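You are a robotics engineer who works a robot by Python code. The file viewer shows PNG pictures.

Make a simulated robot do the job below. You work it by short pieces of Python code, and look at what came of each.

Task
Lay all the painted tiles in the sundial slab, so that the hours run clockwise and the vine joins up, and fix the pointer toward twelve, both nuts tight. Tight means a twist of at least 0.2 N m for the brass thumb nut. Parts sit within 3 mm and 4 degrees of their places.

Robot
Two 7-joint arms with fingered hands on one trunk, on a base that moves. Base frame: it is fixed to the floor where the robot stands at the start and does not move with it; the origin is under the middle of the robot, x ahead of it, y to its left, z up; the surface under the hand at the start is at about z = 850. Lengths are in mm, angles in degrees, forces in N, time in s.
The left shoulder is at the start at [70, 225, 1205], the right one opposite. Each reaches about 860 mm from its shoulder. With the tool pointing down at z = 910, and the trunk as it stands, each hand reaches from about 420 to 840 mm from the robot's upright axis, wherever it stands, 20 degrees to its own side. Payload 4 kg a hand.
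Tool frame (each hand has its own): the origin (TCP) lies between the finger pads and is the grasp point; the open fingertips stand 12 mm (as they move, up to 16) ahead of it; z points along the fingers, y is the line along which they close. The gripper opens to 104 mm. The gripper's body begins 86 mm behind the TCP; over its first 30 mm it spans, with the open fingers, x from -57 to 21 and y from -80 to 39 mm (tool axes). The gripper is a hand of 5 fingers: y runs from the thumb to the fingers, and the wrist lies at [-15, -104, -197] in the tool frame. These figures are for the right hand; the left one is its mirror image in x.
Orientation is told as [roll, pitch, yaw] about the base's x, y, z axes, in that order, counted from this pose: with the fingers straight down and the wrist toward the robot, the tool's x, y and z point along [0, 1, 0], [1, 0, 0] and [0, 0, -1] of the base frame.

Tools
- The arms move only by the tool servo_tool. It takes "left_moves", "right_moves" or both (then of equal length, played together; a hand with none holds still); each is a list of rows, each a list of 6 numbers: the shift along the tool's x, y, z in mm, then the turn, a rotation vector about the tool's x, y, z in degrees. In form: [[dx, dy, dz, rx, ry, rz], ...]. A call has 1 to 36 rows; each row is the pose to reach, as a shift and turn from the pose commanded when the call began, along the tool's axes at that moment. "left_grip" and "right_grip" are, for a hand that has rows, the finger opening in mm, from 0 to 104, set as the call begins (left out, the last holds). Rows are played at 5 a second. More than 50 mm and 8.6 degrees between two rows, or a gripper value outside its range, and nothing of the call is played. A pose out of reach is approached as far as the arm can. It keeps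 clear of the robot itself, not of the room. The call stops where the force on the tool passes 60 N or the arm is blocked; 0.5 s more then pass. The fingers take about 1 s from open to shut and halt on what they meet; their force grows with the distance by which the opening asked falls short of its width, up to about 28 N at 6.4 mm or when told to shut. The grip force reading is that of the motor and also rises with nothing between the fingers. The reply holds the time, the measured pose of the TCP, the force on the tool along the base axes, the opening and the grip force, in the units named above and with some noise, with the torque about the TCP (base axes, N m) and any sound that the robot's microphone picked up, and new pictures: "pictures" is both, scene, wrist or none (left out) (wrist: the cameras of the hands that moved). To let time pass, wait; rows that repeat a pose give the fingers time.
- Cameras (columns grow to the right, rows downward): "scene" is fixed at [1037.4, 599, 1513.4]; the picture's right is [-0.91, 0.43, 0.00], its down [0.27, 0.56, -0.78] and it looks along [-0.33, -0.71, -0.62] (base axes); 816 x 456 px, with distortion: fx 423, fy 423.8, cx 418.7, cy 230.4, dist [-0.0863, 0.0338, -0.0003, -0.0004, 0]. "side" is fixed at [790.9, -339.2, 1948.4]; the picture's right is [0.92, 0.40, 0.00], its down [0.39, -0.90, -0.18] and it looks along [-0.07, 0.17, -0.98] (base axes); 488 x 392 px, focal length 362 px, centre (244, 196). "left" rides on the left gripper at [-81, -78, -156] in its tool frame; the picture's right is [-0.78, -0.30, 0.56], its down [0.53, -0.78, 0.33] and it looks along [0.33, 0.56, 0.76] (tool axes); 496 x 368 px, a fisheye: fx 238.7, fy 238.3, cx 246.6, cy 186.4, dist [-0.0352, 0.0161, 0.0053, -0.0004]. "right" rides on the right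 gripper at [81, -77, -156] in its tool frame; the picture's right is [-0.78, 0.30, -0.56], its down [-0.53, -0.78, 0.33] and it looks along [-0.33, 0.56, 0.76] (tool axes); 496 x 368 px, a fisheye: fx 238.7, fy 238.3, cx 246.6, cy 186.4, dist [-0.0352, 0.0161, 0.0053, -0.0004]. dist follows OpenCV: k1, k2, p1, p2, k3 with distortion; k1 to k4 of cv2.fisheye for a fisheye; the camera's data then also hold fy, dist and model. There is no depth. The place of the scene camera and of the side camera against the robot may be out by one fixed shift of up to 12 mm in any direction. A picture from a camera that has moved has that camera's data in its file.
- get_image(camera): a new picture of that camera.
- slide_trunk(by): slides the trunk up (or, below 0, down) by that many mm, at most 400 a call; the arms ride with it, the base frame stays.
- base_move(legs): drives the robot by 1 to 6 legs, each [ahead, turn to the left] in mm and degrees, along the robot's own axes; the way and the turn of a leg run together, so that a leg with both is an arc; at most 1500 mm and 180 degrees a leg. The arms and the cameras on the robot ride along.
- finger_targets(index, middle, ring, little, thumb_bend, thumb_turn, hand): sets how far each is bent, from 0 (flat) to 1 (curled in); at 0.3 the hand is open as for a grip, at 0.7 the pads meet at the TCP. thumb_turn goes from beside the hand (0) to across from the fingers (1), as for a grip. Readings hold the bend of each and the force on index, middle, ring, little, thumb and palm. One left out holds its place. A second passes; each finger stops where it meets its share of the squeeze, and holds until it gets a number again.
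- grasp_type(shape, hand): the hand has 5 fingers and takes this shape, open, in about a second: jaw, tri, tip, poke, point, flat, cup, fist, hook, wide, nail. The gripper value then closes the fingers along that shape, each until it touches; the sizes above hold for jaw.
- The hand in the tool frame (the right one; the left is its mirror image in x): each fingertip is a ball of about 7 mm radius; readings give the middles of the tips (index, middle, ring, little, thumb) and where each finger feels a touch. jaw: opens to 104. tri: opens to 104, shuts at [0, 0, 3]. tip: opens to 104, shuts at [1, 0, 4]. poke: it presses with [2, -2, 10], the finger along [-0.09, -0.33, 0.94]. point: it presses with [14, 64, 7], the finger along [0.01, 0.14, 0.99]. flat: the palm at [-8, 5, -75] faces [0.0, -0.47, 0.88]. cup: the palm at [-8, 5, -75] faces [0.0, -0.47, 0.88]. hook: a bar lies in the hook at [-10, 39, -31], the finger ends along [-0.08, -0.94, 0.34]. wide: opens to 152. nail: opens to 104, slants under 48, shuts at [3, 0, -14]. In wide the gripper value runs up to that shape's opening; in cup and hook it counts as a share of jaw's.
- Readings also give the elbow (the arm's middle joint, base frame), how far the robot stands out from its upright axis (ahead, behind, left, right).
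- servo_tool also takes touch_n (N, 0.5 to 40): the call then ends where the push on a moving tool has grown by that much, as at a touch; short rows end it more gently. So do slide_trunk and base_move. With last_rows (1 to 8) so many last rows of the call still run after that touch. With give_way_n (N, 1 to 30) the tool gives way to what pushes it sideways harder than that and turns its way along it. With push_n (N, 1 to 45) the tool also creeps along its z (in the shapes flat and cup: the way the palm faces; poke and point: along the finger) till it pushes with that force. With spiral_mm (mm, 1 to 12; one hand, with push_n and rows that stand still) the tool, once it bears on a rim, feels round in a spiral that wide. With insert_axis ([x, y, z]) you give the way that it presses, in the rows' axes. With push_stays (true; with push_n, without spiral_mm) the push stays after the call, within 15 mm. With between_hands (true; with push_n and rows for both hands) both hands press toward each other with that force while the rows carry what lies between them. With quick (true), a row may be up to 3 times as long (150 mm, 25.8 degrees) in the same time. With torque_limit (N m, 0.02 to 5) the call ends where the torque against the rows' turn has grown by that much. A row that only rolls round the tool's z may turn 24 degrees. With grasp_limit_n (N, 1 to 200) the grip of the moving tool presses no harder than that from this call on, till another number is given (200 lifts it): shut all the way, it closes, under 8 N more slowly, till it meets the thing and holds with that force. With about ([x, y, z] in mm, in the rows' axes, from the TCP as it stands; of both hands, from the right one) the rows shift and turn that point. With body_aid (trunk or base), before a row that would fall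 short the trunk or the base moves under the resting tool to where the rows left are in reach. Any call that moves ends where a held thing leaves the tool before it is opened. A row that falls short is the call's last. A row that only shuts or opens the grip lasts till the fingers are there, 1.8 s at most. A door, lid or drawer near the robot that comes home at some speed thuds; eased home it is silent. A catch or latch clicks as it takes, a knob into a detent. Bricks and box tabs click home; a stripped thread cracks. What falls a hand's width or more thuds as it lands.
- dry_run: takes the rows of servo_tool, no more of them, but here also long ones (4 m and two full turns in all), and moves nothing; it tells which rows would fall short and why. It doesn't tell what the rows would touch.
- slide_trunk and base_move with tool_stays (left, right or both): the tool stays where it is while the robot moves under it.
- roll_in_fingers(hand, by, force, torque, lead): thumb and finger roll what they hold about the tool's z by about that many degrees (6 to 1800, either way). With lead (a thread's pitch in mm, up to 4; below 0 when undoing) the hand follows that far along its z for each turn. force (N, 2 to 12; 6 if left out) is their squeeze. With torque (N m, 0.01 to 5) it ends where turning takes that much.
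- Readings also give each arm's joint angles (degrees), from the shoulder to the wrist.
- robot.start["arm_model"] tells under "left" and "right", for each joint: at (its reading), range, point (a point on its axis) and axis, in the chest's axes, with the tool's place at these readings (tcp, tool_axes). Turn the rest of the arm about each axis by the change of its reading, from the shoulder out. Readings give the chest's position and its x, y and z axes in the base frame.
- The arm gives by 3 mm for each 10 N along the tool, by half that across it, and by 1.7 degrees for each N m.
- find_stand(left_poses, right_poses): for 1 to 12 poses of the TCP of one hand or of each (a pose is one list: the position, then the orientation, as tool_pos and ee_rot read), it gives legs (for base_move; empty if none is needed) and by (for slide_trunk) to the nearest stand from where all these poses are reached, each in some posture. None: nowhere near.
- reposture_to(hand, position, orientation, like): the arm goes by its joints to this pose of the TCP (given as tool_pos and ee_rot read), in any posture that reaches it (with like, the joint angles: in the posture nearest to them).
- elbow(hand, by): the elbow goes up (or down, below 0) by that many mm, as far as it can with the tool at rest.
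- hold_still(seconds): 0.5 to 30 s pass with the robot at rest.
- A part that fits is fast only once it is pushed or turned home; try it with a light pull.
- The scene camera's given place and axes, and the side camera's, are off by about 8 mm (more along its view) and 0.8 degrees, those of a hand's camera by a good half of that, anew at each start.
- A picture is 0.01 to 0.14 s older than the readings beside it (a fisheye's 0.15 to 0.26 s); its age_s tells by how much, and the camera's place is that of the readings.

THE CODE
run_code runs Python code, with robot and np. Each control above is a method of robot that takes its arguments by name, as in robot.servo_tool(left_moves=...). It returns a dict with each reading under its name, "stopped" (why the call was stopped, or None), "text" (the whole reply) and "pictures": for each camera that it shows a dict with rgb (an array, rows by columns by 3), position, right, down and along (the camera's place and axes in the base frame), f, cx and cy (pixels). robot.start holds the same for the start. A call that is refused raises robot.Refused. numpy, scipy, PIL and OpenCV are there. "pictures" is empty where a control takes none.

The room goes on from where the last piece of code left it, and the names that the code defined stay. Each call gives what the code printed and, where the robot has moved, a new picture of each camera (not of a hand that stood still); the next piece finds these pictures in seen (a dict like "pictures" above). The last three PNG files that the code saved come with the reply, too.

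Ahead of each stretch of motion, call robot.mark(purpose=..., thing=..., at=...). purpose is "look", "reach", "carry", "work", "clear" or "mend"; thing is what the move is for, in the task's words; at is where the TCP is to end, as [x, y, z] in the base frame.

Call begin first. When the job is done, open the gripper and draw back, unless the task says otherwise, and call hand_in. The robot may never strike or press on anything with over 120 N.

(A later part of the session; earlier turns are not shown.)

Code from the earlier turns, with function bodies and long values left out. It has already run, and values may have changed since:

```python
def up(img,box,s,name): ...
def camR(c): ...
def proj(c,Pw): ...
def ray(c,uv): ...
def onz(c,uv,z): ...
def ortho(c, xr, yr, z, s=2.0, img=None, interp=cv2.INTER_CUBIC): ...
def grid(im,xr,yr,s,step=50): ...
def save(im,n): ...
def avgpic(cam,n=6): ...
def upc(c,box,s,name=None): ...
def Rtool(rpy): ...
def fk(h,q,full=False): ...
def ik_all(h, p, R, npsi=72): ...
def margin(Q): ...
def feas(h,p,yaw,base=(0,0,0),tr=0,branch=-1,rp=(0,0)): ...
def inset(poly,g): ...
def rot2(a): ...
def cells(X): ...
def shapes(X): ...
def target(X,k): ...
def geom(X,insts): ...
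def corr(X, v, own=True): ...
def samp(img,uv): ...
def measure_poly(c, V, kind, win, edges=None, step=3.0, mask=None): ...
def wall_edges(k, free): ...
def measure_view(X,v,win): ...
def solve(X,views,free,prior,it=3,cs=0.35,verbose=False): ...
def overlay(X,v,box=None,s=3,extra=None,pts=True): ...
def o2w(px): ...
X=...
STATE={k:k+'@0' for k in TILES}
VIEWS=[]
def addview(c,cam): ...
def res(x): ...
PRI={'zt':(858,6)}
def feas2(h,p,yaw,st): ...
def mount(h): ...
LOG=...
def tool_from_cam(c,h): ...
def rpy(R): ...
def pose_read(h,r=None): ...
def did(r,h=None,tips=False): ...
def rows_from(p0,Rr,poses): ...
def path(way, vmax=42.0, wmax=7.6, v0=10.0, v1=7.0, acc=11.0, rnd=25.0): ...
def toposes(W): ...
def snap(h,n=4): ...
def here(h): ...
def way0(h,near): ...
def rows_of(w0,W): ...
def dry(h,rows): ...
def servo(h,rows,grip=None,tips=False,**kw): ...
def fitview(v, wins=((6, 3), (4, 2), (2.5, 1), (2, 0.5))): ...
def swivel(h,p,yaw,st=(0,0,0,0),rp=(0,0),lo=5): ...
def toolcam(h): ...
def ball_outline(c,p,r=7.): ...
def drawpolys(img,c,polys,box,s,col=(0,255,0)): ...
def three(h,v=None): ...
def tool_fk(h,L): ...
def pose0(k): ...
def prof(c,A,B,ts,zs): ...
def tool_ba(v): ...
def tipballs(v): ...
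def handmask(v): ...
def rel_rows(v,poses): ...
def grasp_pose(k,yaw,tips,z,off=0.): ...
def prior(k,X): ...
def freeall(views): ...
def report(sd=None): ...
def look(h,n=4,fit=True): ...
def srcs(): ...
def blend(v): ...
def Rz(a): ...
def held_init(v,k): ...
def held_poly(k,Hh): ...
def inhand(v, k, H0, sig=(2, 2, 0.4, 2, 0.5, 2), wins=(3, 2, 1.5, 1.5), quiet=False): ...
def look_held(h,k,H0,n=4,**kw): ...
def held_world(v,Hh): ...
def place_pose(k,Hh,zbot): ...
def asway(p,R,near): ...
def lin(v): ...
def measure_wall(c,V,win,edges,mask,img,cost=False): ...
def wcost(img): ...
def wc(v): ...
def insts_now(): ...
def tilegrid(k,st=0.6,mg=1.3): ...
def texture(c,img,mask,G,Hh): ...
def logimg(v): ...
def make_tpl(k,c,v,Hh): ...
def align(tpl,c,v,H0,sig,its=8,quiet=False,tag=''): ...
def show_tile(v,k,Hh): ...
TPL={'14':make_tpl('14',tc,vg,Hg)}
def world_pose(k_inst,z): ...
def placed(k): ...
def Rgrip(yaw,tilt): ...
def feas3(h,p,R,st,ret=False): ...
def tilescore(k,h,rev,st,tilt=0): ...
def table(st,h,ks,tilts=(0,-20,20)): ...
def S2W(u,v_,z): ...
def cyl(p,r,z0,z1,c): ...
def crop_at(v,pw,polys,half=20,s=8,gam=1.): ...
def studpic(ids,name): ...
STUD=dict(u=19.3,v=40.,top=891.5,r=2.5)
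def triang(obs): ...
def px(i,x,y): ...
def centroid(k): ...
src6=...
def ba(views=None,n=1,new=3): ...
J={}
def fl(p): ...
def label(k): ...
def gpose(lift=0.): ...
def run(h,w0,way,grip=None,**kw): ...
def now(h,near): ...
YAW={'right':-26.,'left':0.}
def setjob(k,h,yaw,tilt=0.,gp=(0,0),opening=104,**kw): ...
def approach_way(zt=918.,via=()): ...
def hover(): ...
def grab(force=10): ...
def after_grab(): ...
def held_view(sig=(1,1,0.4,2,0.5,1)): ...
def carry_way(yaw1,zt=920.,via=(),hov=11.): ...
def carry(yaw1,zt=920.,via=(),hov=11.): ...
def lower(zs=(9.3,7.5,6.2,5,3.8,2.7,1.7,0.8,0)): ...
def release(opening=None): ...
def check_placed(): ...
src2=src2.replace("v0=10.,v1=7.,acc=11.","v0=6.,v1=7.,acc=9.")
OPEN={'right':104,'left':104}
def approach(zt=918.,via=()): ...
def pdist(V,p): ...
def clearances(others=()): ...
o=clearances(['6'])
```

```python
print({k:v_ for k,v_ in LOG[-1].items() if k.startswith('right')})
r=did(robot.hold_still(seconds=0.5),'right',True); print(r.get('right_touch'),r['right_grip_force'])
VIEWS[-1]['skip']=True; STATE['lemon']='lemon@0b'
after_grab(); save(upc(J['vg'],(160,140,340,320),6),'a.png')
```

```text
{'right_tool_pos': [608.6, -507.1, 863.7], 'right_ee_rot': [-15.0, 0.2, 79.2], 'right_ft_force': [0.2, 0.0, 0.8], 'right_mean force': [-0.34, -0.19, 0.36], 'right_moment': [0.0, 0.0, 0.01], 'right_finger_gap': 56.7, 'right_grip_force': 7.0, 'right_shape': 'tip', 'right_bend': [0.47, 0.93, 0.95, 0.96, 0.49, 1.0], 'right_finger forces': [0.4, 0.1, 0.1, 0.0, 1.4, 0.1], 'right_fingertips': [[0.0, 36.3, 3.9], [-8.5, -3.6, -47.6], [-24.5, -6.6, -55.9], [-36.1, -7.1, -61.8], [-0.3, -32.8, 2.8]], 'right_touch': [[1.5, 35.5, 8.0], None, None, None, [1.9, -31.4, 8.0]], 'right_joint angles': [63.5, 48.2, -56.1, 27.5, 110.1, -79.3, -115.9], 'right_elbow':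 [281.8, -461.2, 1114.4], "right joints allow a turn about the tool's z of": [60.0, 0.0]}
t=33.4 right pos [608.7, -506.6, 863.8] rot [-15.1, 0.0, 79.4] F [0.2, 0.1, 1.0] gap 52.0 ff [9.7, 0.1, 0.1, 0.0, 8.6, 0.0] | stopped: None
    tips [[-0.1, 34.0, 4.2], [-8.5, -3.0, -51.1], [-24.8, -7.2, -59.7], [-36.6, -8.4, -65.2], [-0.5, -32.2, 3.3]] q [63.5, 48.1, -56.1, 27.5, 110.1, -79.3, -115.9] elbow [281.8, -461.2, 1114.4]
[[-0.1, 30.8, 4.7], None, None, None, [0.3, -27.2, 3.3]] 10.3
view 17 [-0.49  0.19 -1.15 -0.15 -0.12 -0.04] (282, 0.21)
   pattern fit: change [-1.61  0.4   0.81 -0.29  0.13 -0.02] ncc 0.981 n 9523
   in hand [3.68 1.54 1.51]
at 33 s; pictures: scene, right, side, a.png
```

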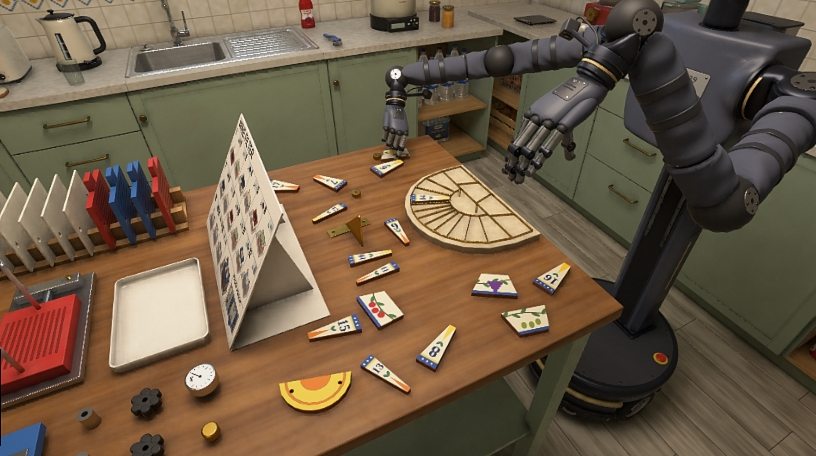

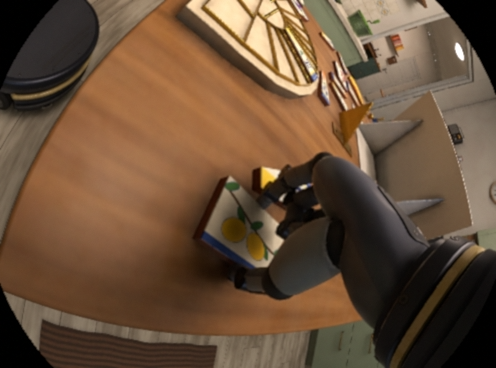

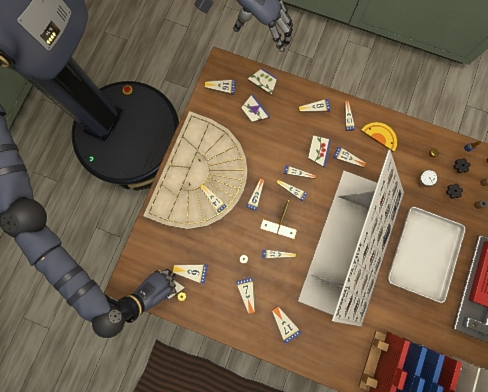

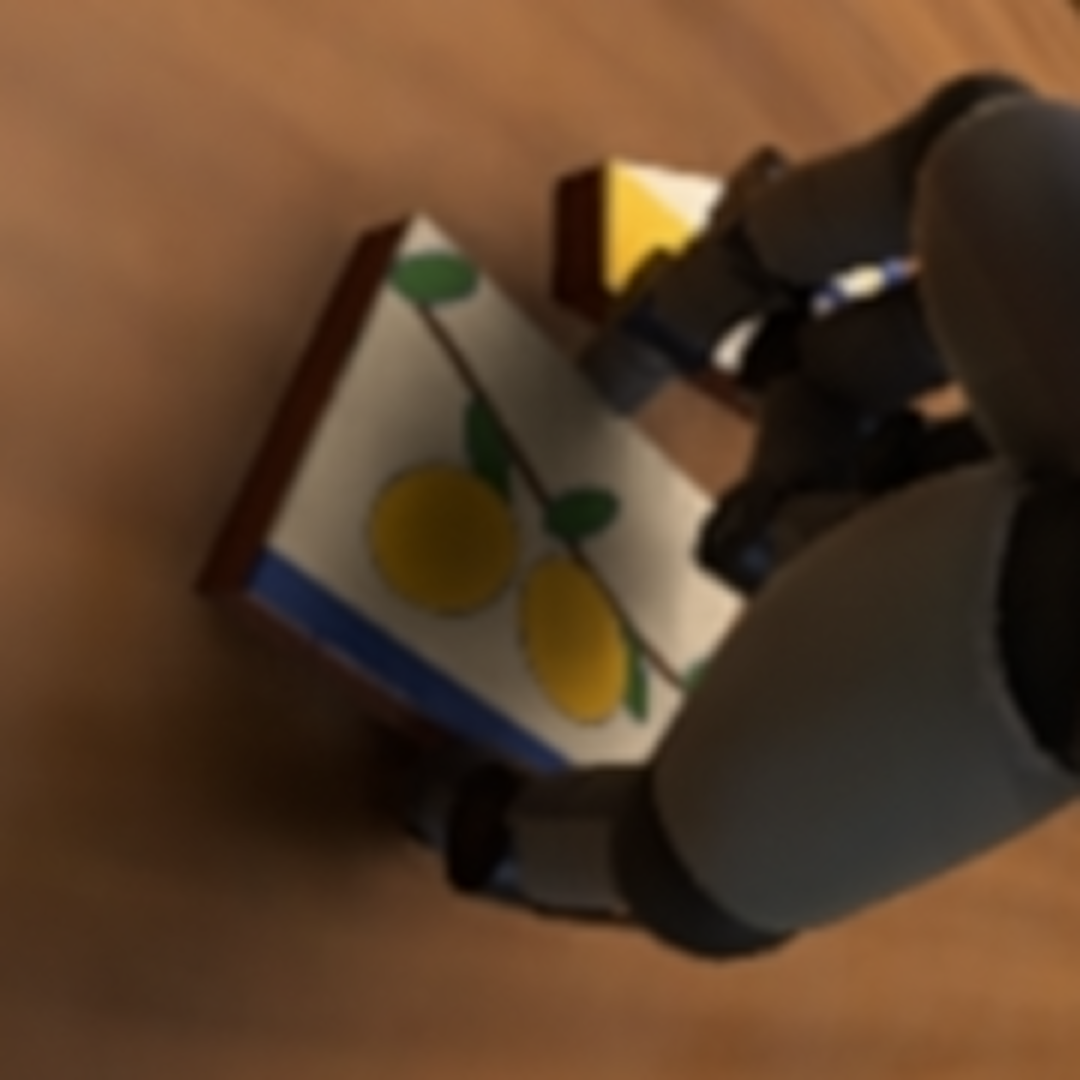

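```python
src6=src6.replace("r=servo(h,[[0,0,0,0,0,0]],grip=0,grasp_limit_n=force);","r=servo(h,[[0,0,0,0,0,0]]*3,grip=0,grasp_limit_n=force);").replace("(2,2,0.3,0.3,0.2,2)","(2,2,0.6,0.3,0.3,2)")
_keep=(approach,J,YAW); exec(src6); approach,J,YAW=_keep
d,e=carry(2.,zt=925.)
```

```text
t=37.5 right pos [491.9, -44.3, 893.3] rot [-14.6, 0.3, 2.4] F [0.2, 0.5, -1.5] gap 50.0 ff [9.7, 0.0, 0.0, 0.1, 9.6, 0.0] | stopped: None
   rows 18 q [57.8, 19.5, -77.4, 110.3, 21.7, -105.1, 68.2] elbow [341.9, -318.2, 1040.3]
Traceback (most recent call last):
  File "code40", line 4, in <module>
    d,e=carry(2.,zt=925.)
        ~~~~~^^^^^^^^^^^^
KeyError: 'mask'
at 38 s; pictures: scene, right, side
```

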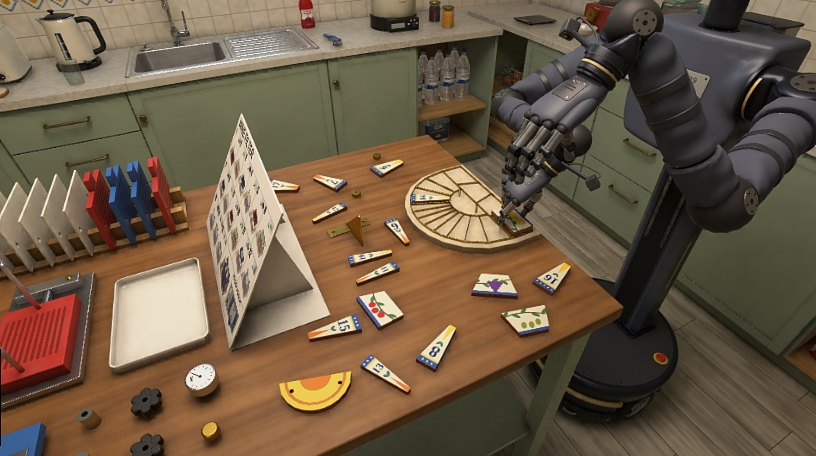

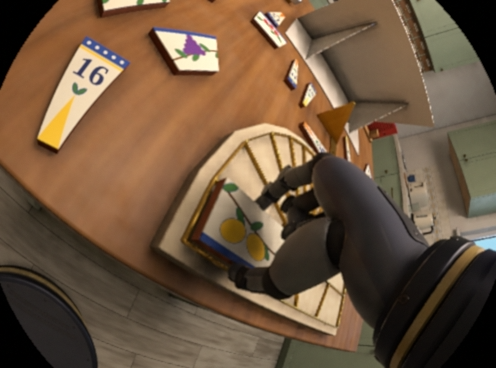

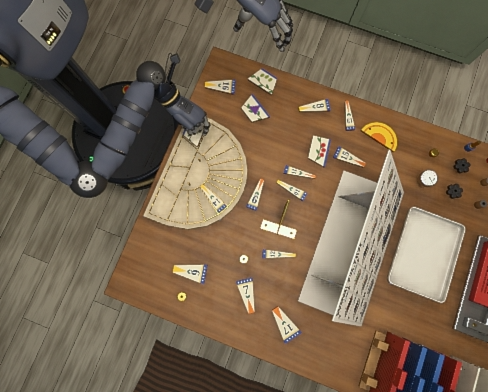

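```python
VIEWS[-1]['skip']=True; VIEWS[-1]['obs']={}; VIEWS[-1]['mask']=VIEWS[-1]['hmask']
src6=src6.replace("v['hmask']=handmask(v); tc=toolcam(h)","v['hmask']=v['mask']=handmask(v); tc=toolcam(h)")
_keep=(approach,J,YAW); exec(src6); approach,J,YAW=_keep
d,e=held_view(); v=J['v']
save(overlay(X,v,(0,0,380,368),3.5,extra=[held_poly('lemon',J['H'])@tool_ba(v)[1].T+tool_ba(v)[0]]),'held.png'); report()
```

```text
pattern fit: change [-0.43 -0.16 -0.35 -2.38  0.39  0.46] ncc 0.981 n 9399
view 19 [-0.32  0.11 -0.99 -0.04 -0.03 -0.09] (451, 0.21)
   tile lemon vs cell: along 0.62 across 1.21 height 12.92 yaw 0.48 tilt 0.6 -2.2
sx=526.27 sy=-163.97 sa=2.07 zw=870.61 zt=859.28 zp=877.54 sl=0.68 ri=63.04 ro=164.86 dp=60.06 t1=70.06 t2=10.10 t3=-87.77 b1=91.92 b2=-8.13 b3=-69.86 g=2.18 rim=13.32 rim2=12.79 zf=866.91
left [ 5.78 -1.85  2.35 -0.76 -0.27 -0.06  0.31  0.05] 
right [-5.6  -3.7  -1.3   0.37 -0.2  -0.4   0.5   0.02]
at 38 s; pictures: held.png
```

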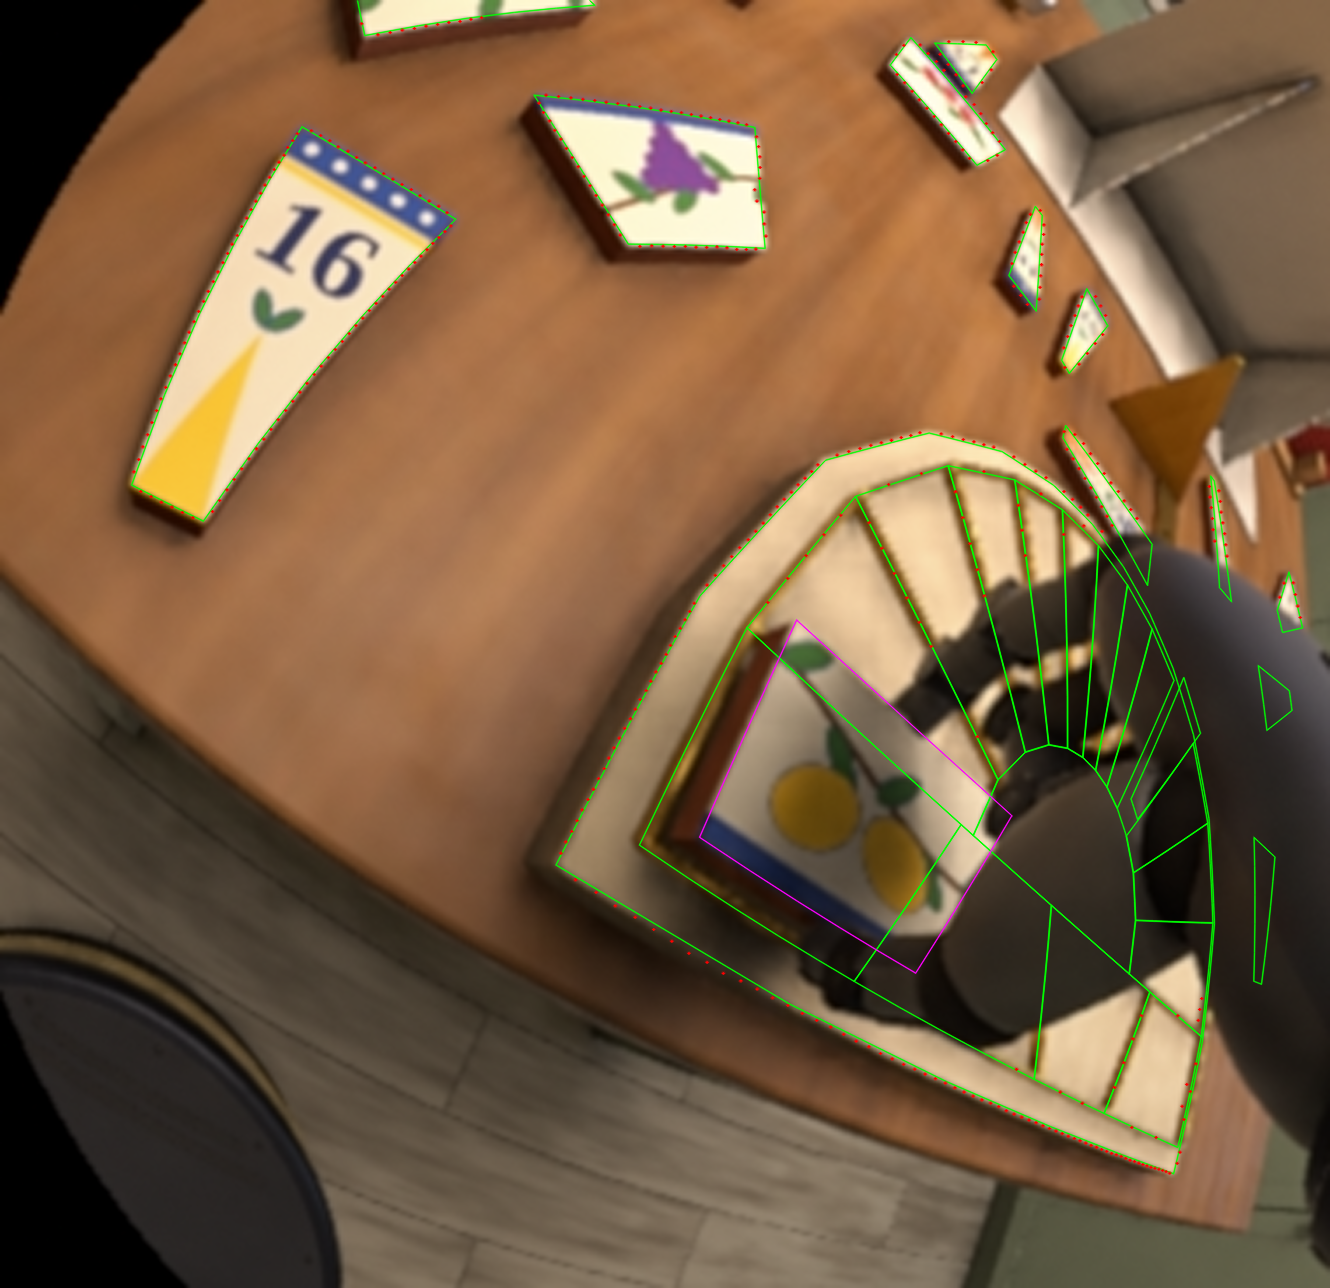

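```python
print(tool_ba(J['v'])[0],LOG[-1]['right_tool_pos'],J['H'][0])
d,e=lower((10.5,8.5,7,5.8,4.6,3.5,2.5,1.6,0.8,0,-0.7))
print(tool_ba(J['v'])[0],LOG[-1]['right_tool_pos'],J['H'][0])
save(upc(J['v'],(140,140,340,330),6),'a.png')
```

```text
[491.42869199 -43.97401313 893.17292918] [491.9, -44.3, 893.3] [3.61915064 1.10947135 1.88806462]
t=39.8 right pos [490.7, -45.6, 883.2] rot [-12.3, -0.2, 1.9] F [1.0, 0.4, 1.0] gap 50.7 ff [10.1, 0.0, 0.0, 0.1, 9.9, 0.1] | stopped: stopped in row 9 (right hand): the force on the tool changed by as much as was asked; the commanded pose now lies on the row's line, as far along as the tool got
   touch [[0.2, 30.0, 3.8], None, None, None, [0.3, -26.1, 3.1]]
   pattern fit: change [-0.11  0.01 -0.17 -2.41  0.67 -0.43] ncc 0.980 n 9387
view 20 [-0.53 -0.3  -0.11  0.01  0.1  -0.13] (452, 0.16)
   tile lemon vs cell: along 0.34 across 0.64 height 3.04 yaw -0.86 tilt 0.4 0.1
[490.78847558 -44.99599524 882.96629781] [490.7, -45.6, 883.2] [3.73345475 1.43492103 1.67067912]
at 40 s; pictures: scene, right, side, held.png, a.png
```

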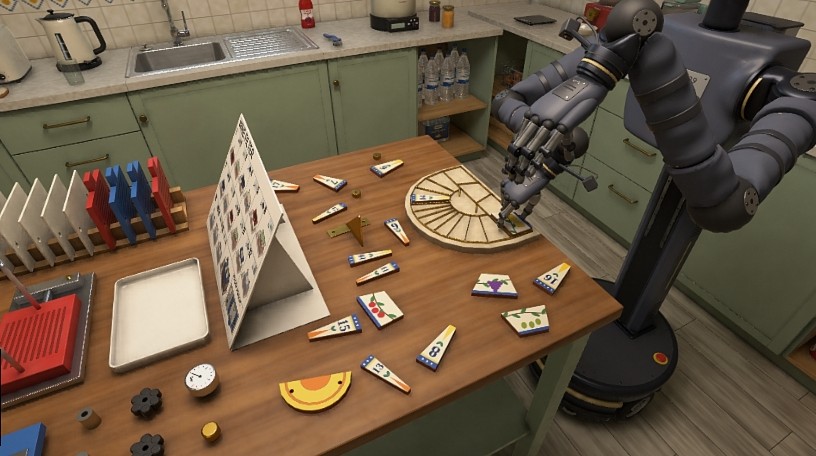

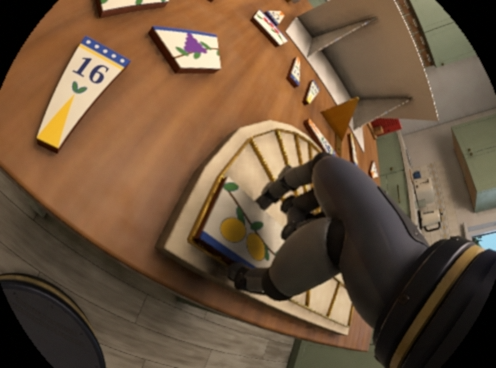

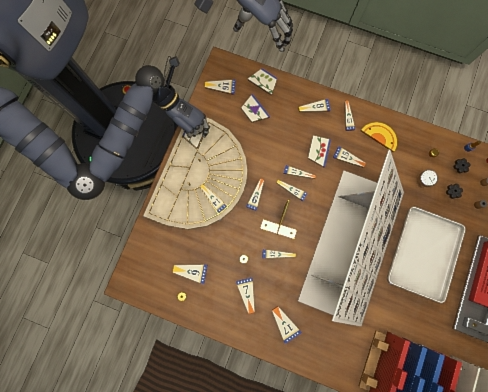

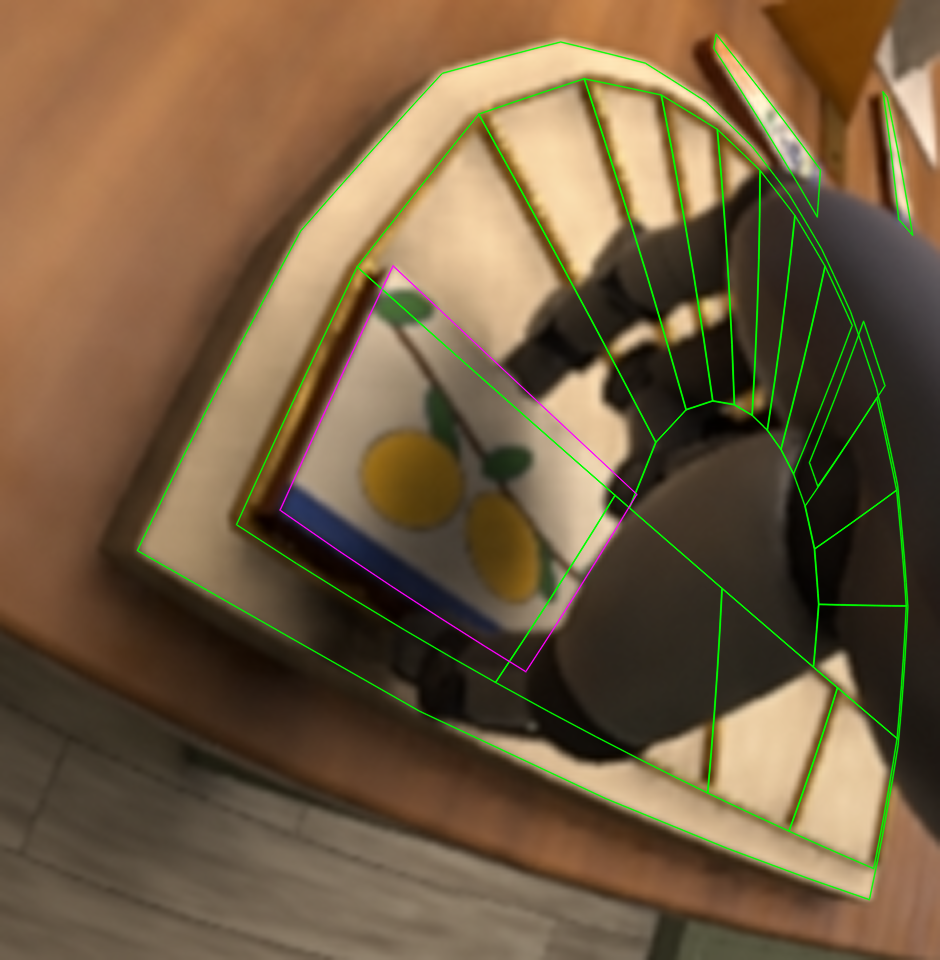

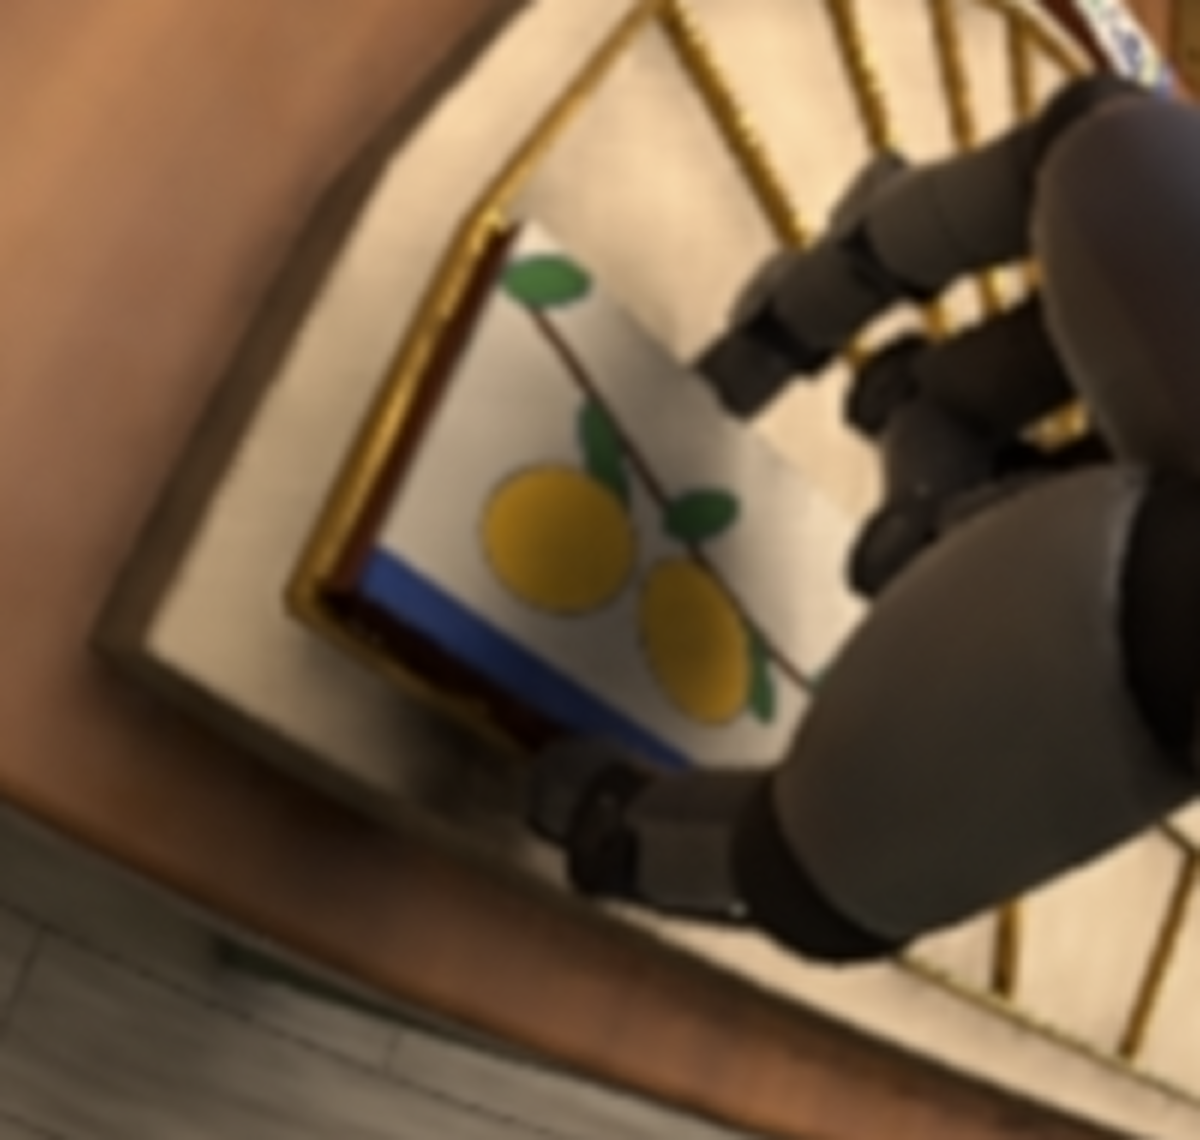

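```python
d,e=release(64); OPEN['right']=64
```

```text
t=41.1 right pos [490.7, -45.6, 883.0] rot [-12.3, -0.2, 1.9] F [-0.6, 0.5, -0.4] gap 64.7 ff [0.1, 0.0, 0.1, 0.0, 0.1, 0.0] | stopped: None
view 21 [-0.43 -0.17 -0.04  0.01  0.09 -0.09] (448, 0.16)
   pattern fit: change [ 0.45  0.52  2.18 -0.02  0.26 -0.57] ncc 0.975 n 10011
   tile lemon vs cell: along 0.45 across 0.52 height 2.18 yaw -0.57 tilt 0.3 -0.0
at 41 s; pictures: scene, right, side, placed.png
```

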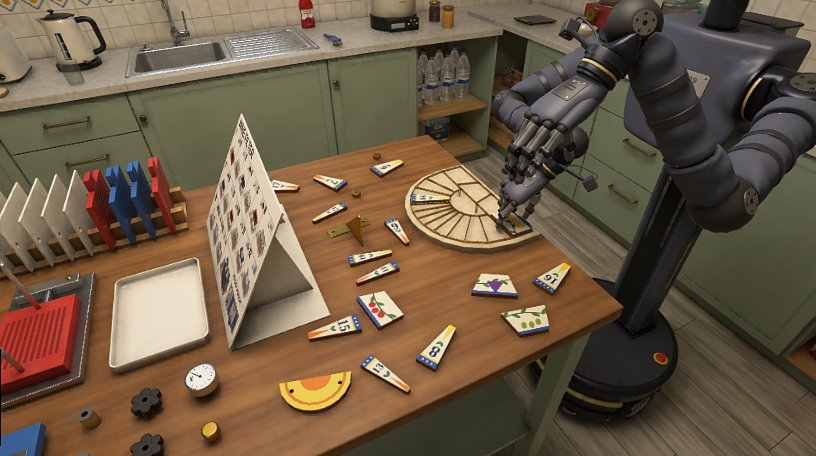

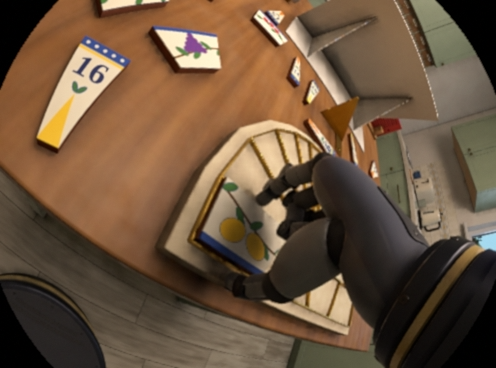

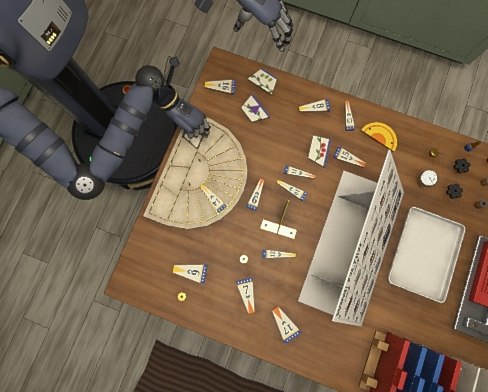

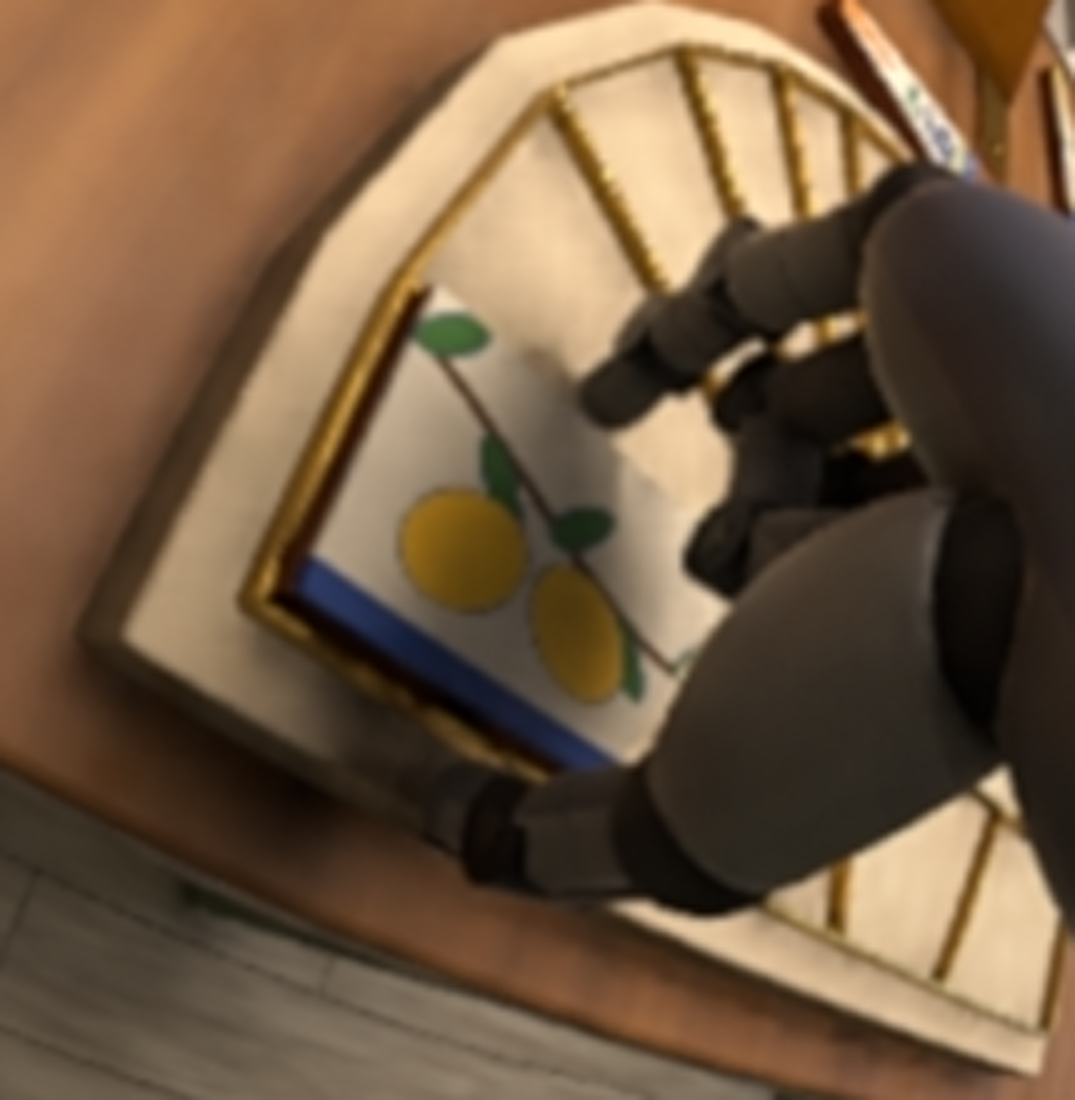

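```python
PRI['zp']=(879,3.); X['zp']=879.
for k in ['side','scene']:
    u=addview(avgpic(k,3),k)
ba(n=3,new=None); report(); print([(k,(np.array([X[k+'@1'+s] for s in 'xya'])-target(X,k)).round(2)) for k in ('14','lemon')])
ZF=869.2
u=VIEWS[14]; p,R=tool_ba(u); b=target(X,'14'); Hc=(R.T@(np.r_[b[:2],ZF+10]-p),R.T@Rz(b[2])); Hh,_=align(TPL['14'],toolcam('right'),u,Hc,(1.5,1.5,0.1,.1,.1,1.5)); show_tile(u,'14',Hh)
def stud_clear(k,yaw_rel,gp=(0,0),open_extra=4.):
    # fingertip centres in the slab frame when the tile lies in its cell and the pinch is opened
    S,o,a=shapes(X)[k]; half=np.ptp(S[:,0])/2; d=rot2(a+yaw_rel)@[1,0]; g=o+rot2(a)@gp; out=[]
    for sgn,r,nail in ((1,6.5,7.5),(-1,7.6,9.5)):
        c=g+sgn*d*(half+r-1+open_extra); n=np.array([-d[1],d[0]])
        st=min([np.array([STUD['u'],s*40.]) for s in (1,-1)],key=lambda s:np.linalg.norm(s-c)); e=st-c
        out.append((round(float(np.linalg.norm(e)-r-2.5),1),round(float(min(np.linalg.norm(e-sgn*d*nail-n*t) for t in np.linspace(-5,5,11))-2.5),1)))
    return out
for k in ('6','17','7','16'): print(k,{yr:stud_clear(k,yr,(7.6,0)) if False else stud_clear(k,yr) for yr in (0,-3,3,180)})
for k in ('grape','olive'): print(k,{gv:stud_clear(k,0,(0,gv),2.5)[0] for gv in (0,-6,6,-10,10)},{gv:stud_clear(k,180,(0,gv),2.5)[1] for gv in (0,-6,6)})
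```

```text
sx=526.30 sy=-164.13 sa=2.08 zw=870.61 zt=859.33 zp=879.20 sl=0.68 ri=63.00 ro=164.77 dp=60.04 t1=69.95 t2=10.09 t3=-87.72 b1=91.82 b2=-7.96 b3=-69.81 g=2.19 rim=13.30 rim2=12.86 zf=866.93
left [ 6.08 -1.92  2.45 -0.76 -0.26 -0.06  0.31  0.05] 
right [-5.64 -3.65 -1.17  0.37 -0.19 -0.42  0.51 -0.01] 
[('14', array([-1.5 ,  0.4 ,  0.35])), ('lemon', array([-0.23,  0.37, -0.03]))]
   pattern fit: change [-1.26  0.11 -0.05 -0.05  0.05  0.72] ncc 0.938 n 4776
   tile 14 vs cell: along -1.26 across 0.11 height -0.05 yaw 0.72 tilt 0.0 -0.0
6 {0: [(117.8, 131.5), (5.5, 4.1)], -3: [(117.5, 131.0), (8.0, 7.6)], 3: [(118.0, 131.8), (3.5, 0.8)], 180: [(7.4, 5.2), (117.8, 134.5)]}
17 {0: [(117.8, 131.5), (5.5, 4.1)], -3: [(118.0, 131.8), (3.5, 0.8)], 3: [(117.5, 131.0), (8.0, 7.6)], 180: [(7.4, 5.2), (117.8, 134.5)]}
7 {0: [(116.7, 130.6), (0.2, -2.5)], -3: [(116.7, 130.7), (-0.5, -2.1)], 3: [(116.6, 130.4), (1.8, 0.1)], 180: [(2.3, 0.6), (116.7, 133.7)]}
16 {0: [(116.7, 130.6), (0.2, -2.5)], -3: [(116.6, 130.4), (1.8, 0.1)], 3: [(116.7, 130.7), (-0.5, -2.1)], 180: [(2.3, 0.6), (116.7, 133.7)]}
grape {0: (4.5, 3.5), -6: (5.4, 3.5), 6: (6.2, 3.8), -10: (7.2, 4.7), 10: (8.4, 5.9)} {0: (2.3, 0.4), -6: (3.3, 0.4), 6: (4.1, 1.0)}
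olive {0: (4.5, 3.5), -6: (5.3, 3.5), 6: (6.3, 3.9), -10: (7.1, 4.6), 10: (8.5, 6.1)} {0: (2.3, 0.4), -6: (3.2, 0.4), 6: (4.2, 1.1)}
at 41 s; pictures: none, as the robot has not moved
```

```python
PRI['zp']=(879.2,0.3)
setjob('6','right',14.,lvl=0.6)
approach(); o=clearances()
if min(o['6'])>1.2: grab()
```

```text
t=42.0 right pos [489.5, -43.5, 902.1] rot [-12.3, -0.2, 1.9] F [0.2, 1.3, -0.9] gap 64.8 ff [0.1, 0.1, 0.1, 0.0, 0.2, 0.0] | stopped: None
t=45.6 right pos [653.9, -440.1, 883.6] rot [-0.2, 0.2, 13.8] F [0.4, 0.5, -0.6] gap 91.5 ff [0.0, 0.1, 0.1, 0.1, 0.0, 0.0] | stopped: None
   rows 16 q [57.8, 55.0, -57.5, 64.5, 78.5, -50.6, -11.6] elbow [246.6, -486.3, 1105.3]
view 24 [-0.63 -0.56 -1.04 -0.05  0.12 -0.15] (481, 0.29)
   hover: tile [ 654.53 -439.54   14.19] moved [ 0.01  0.03 -0.07] good edge pts 80 of 84 to go [ 0.01  0.69 21.99]
   tips [ 0.2 57.9  2.1] [ -0.4 -59.4   2.3] clearance index/thumb {'6': (np.float64(3.7), np.float64(3.9))} ball z 859.4 860.5
t=49.8 right pos [657.3, -440.5, 861.7] rot [0.1, 0.7, 13.8] F [0.5, -0.7, -0.3] gap 91.5 ff [0.0, 0.1, 0.0, 0.1, 0.0, 0.0] | stopped: None
t=51.4 right pos [657.2, -440.8, 861.8] rot [0.1, 0.8, 13.8] F [-0.8, -0.1, 0.1] gap 87.7 ff [10.7, 0.0, 0.1, 0.0, 11.0, 0.1] | stopped: None
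   tips [0.0, 50.5, 2.3] [-0.3, -55.0, 3.4] touch [[-0.5, 46.8, 1.5], None, None, None, [0.0, -49.6, -0.1]]
view 25 [-1.31  0.33 -1.08  0.06  0.    0.01] (355, 0.17)
   pattern fit: change [-0.53  0.17 -0.25 -0.04  0.11  0.03] ncc 0.983 n 8292
   in hand [ 0.69 -1.19  2.4 ]
at 51 s; pictures: scene, right, side, hover.png
```

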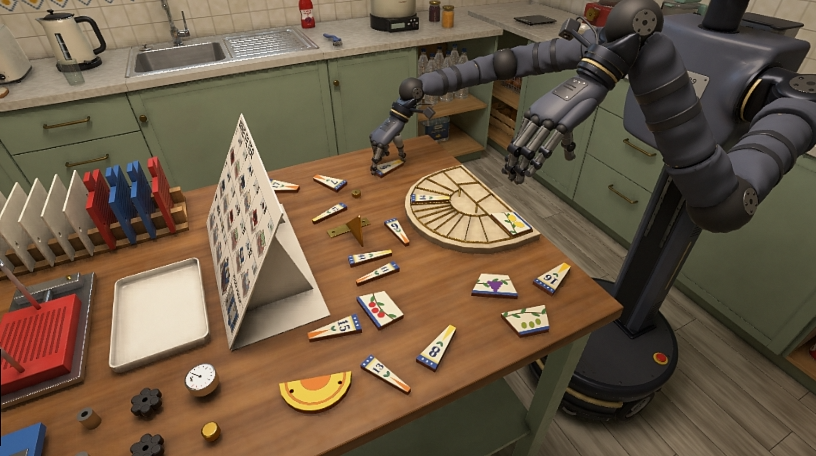

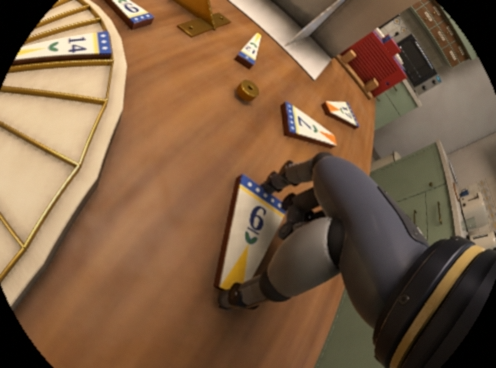

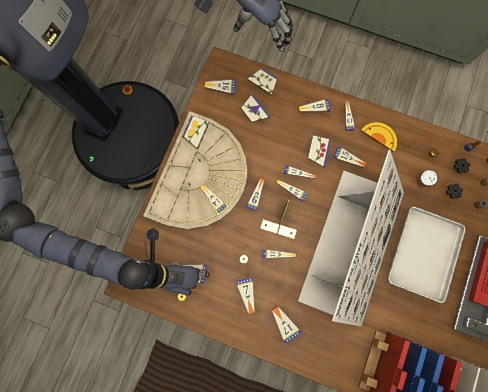

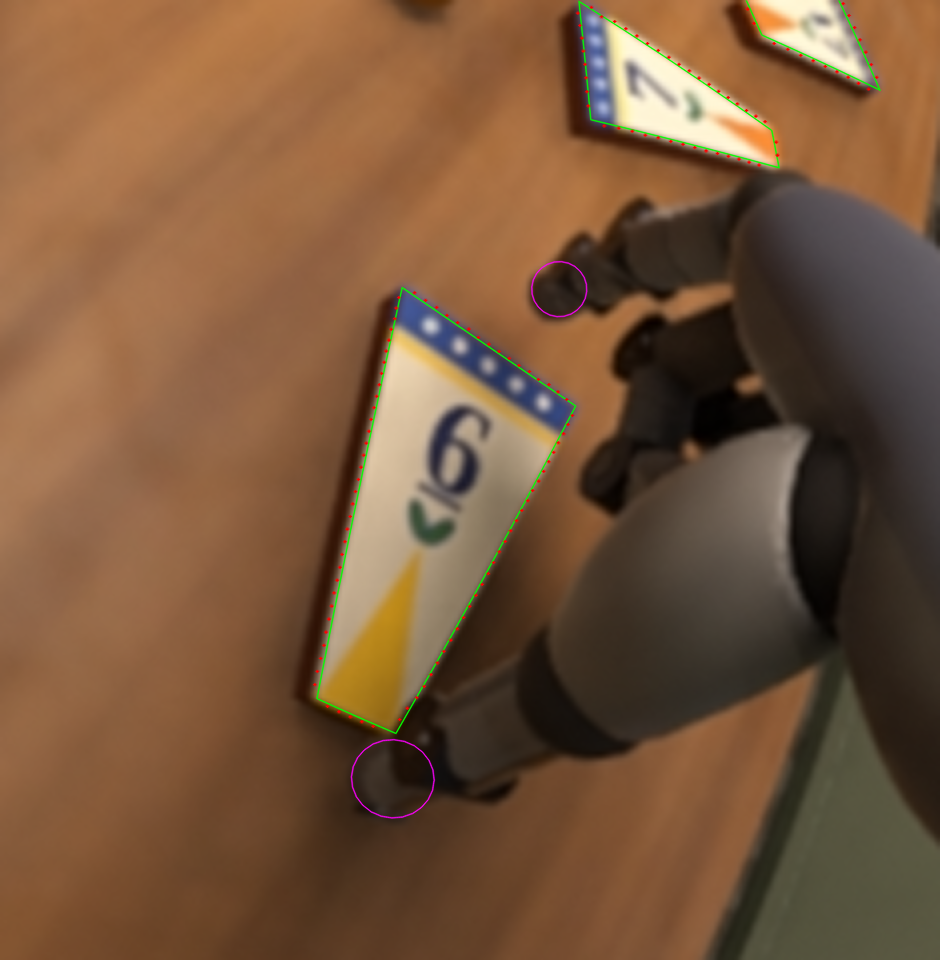

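```python
d,e=carry(81.,zt=925.,hov=10.)
```

```text
t=55.0 right pos [543.8, -52.1, 892.6] rot [0.1, 0.6, 81.1] F [0.3, -0.1, -0.5] gap 87.7 ff [11.0, 0.0, 0.0, 0.0, 10.7, 0.0] | stopped: None
   rows 16 q [60.2, 31.0, -65.9, 86.9, 84.7, -65.0, -35.3] elbow [325.4, -378.1, 1067.8]
   pattern fit: change [ 0.37 -0.11 -0.71  0.57 -0.33  0.07] ncc 0.959 n 8318
view 26 [-0.9  -0.79 -0.11  0.01 -0.01 -0.03] (373, 0.18)
   tile 6 vs cell: along 0.17 across 0.78 height 9.90 yaw 0.23 tilt -0.4 0.6
at 55 s; pictures: scene, right, side, held.png
```

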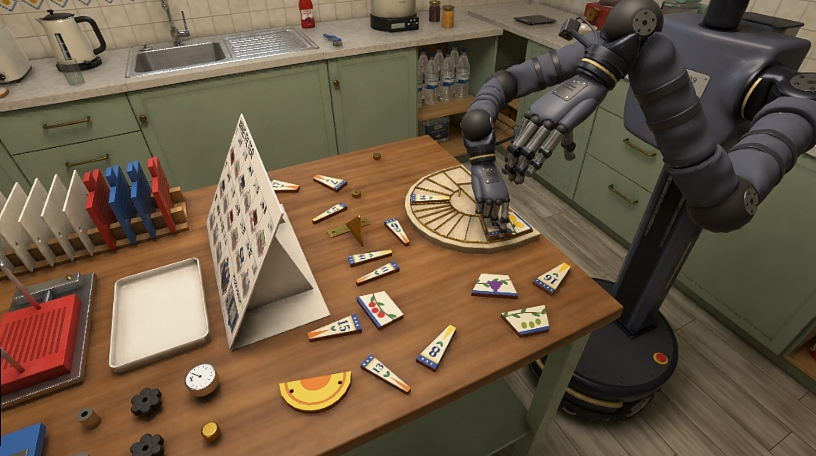

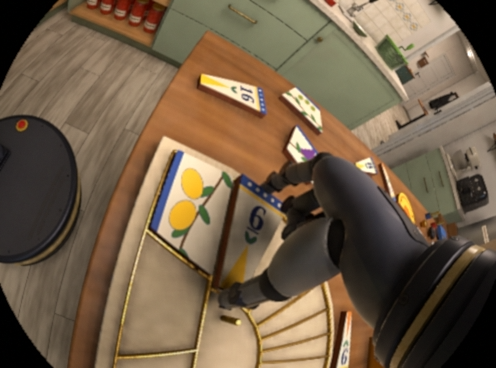

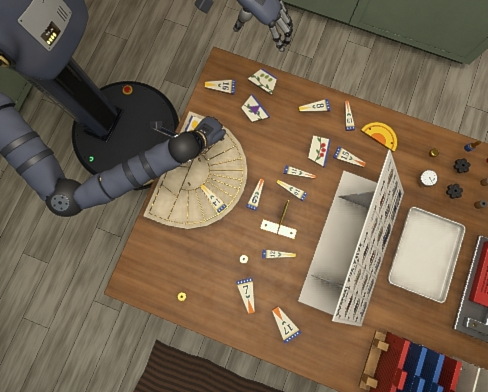

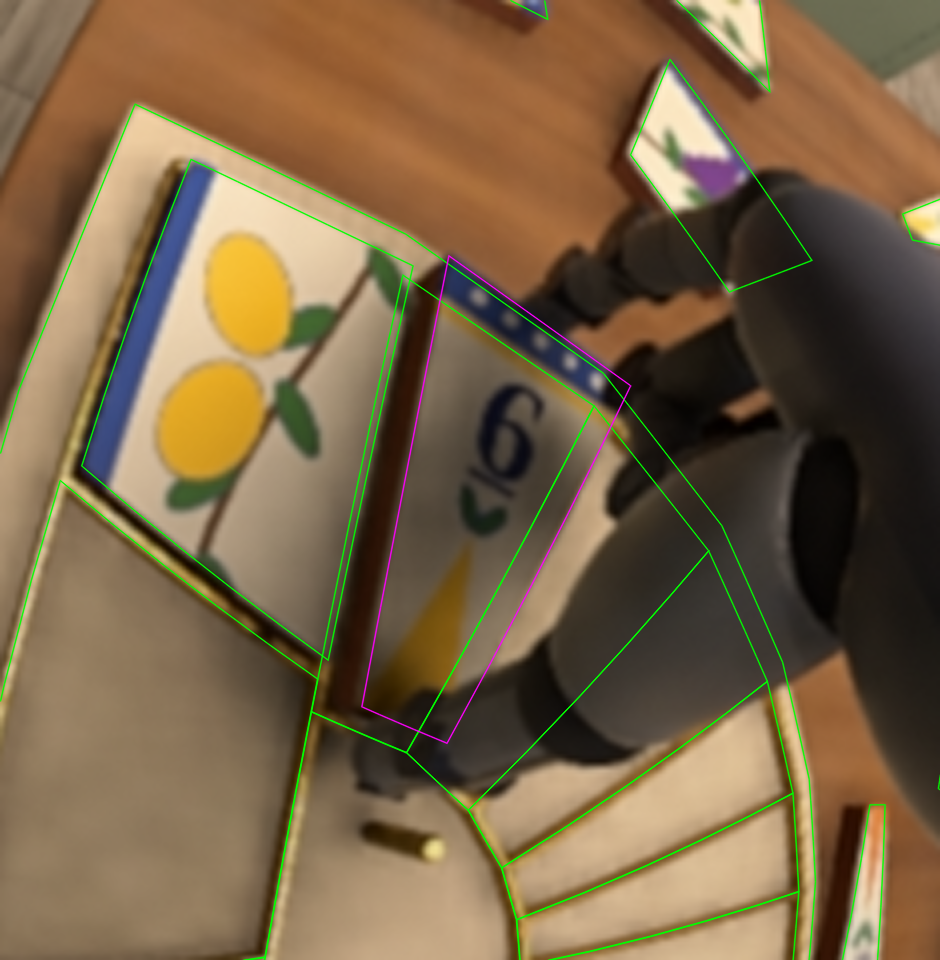

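```python
src6=src6.replace("def held_view(sig=(1,1,0.4,2,0.5,1))","def held_view(sig=(1,1,0.15,2,0.3,1))").replace("zs=(9.3,7.5,6.2,5,3.8,2.7,1.7,0.8,0)","zs=(8,6.2,4.8,3.6,2.5,1.5,0.6,-0.2,-0.9)").replace("hov=11.","hov=10.").replace("Hc,(1.5,1.5,2,3,2,1.5))","Hc,(1.5,1.5,1.5,3,2,1.5))")
_keep=(approach,J,YAW); exec(src6); approach,J,YAW=_keep
def inside(d,e): return d[2]<2.6 and abs(d[0])<1.8 and abs(d[1])<1.8 and abs(e[0])<2.2 and max(abs(e[1]),abs(e[2]))<3
d,e=lower()
if inside(d,e): release()
```

```text
t=57.0 right pos [543.9, -52.7, 885.5] rot [-0.3, 1.1, 81.0] F [0.4, 1.1, -1.1] gap 87.7 ff [12.0, 0.1, 0.1, 0.1, 10.8, 0.1] | stopped: stopped in row 7 (right hand): the force on the tool changed by as much as was asked; the commanded pose now lies on the row's line, as far along as the tool got
   touch [[-0.3, 48.4, 1.9], None, None, None, [0.2, -49.3, 1.5]]
   pattern fit: change [ 0.45 -0.08 -0.17 -1.14  0.09  0.01] ncc 0.958 n 8318
view 27 [-1.25  0.14  0.46  0.04  0.16  0.02] (391, 0.17)
   tile 6 vs cell: along -0.03 across 0.85 height 2.86 yaw 0.18 tilt 0.6 -1.7
at 57 s; pictures: scene, right, side, held.png
```

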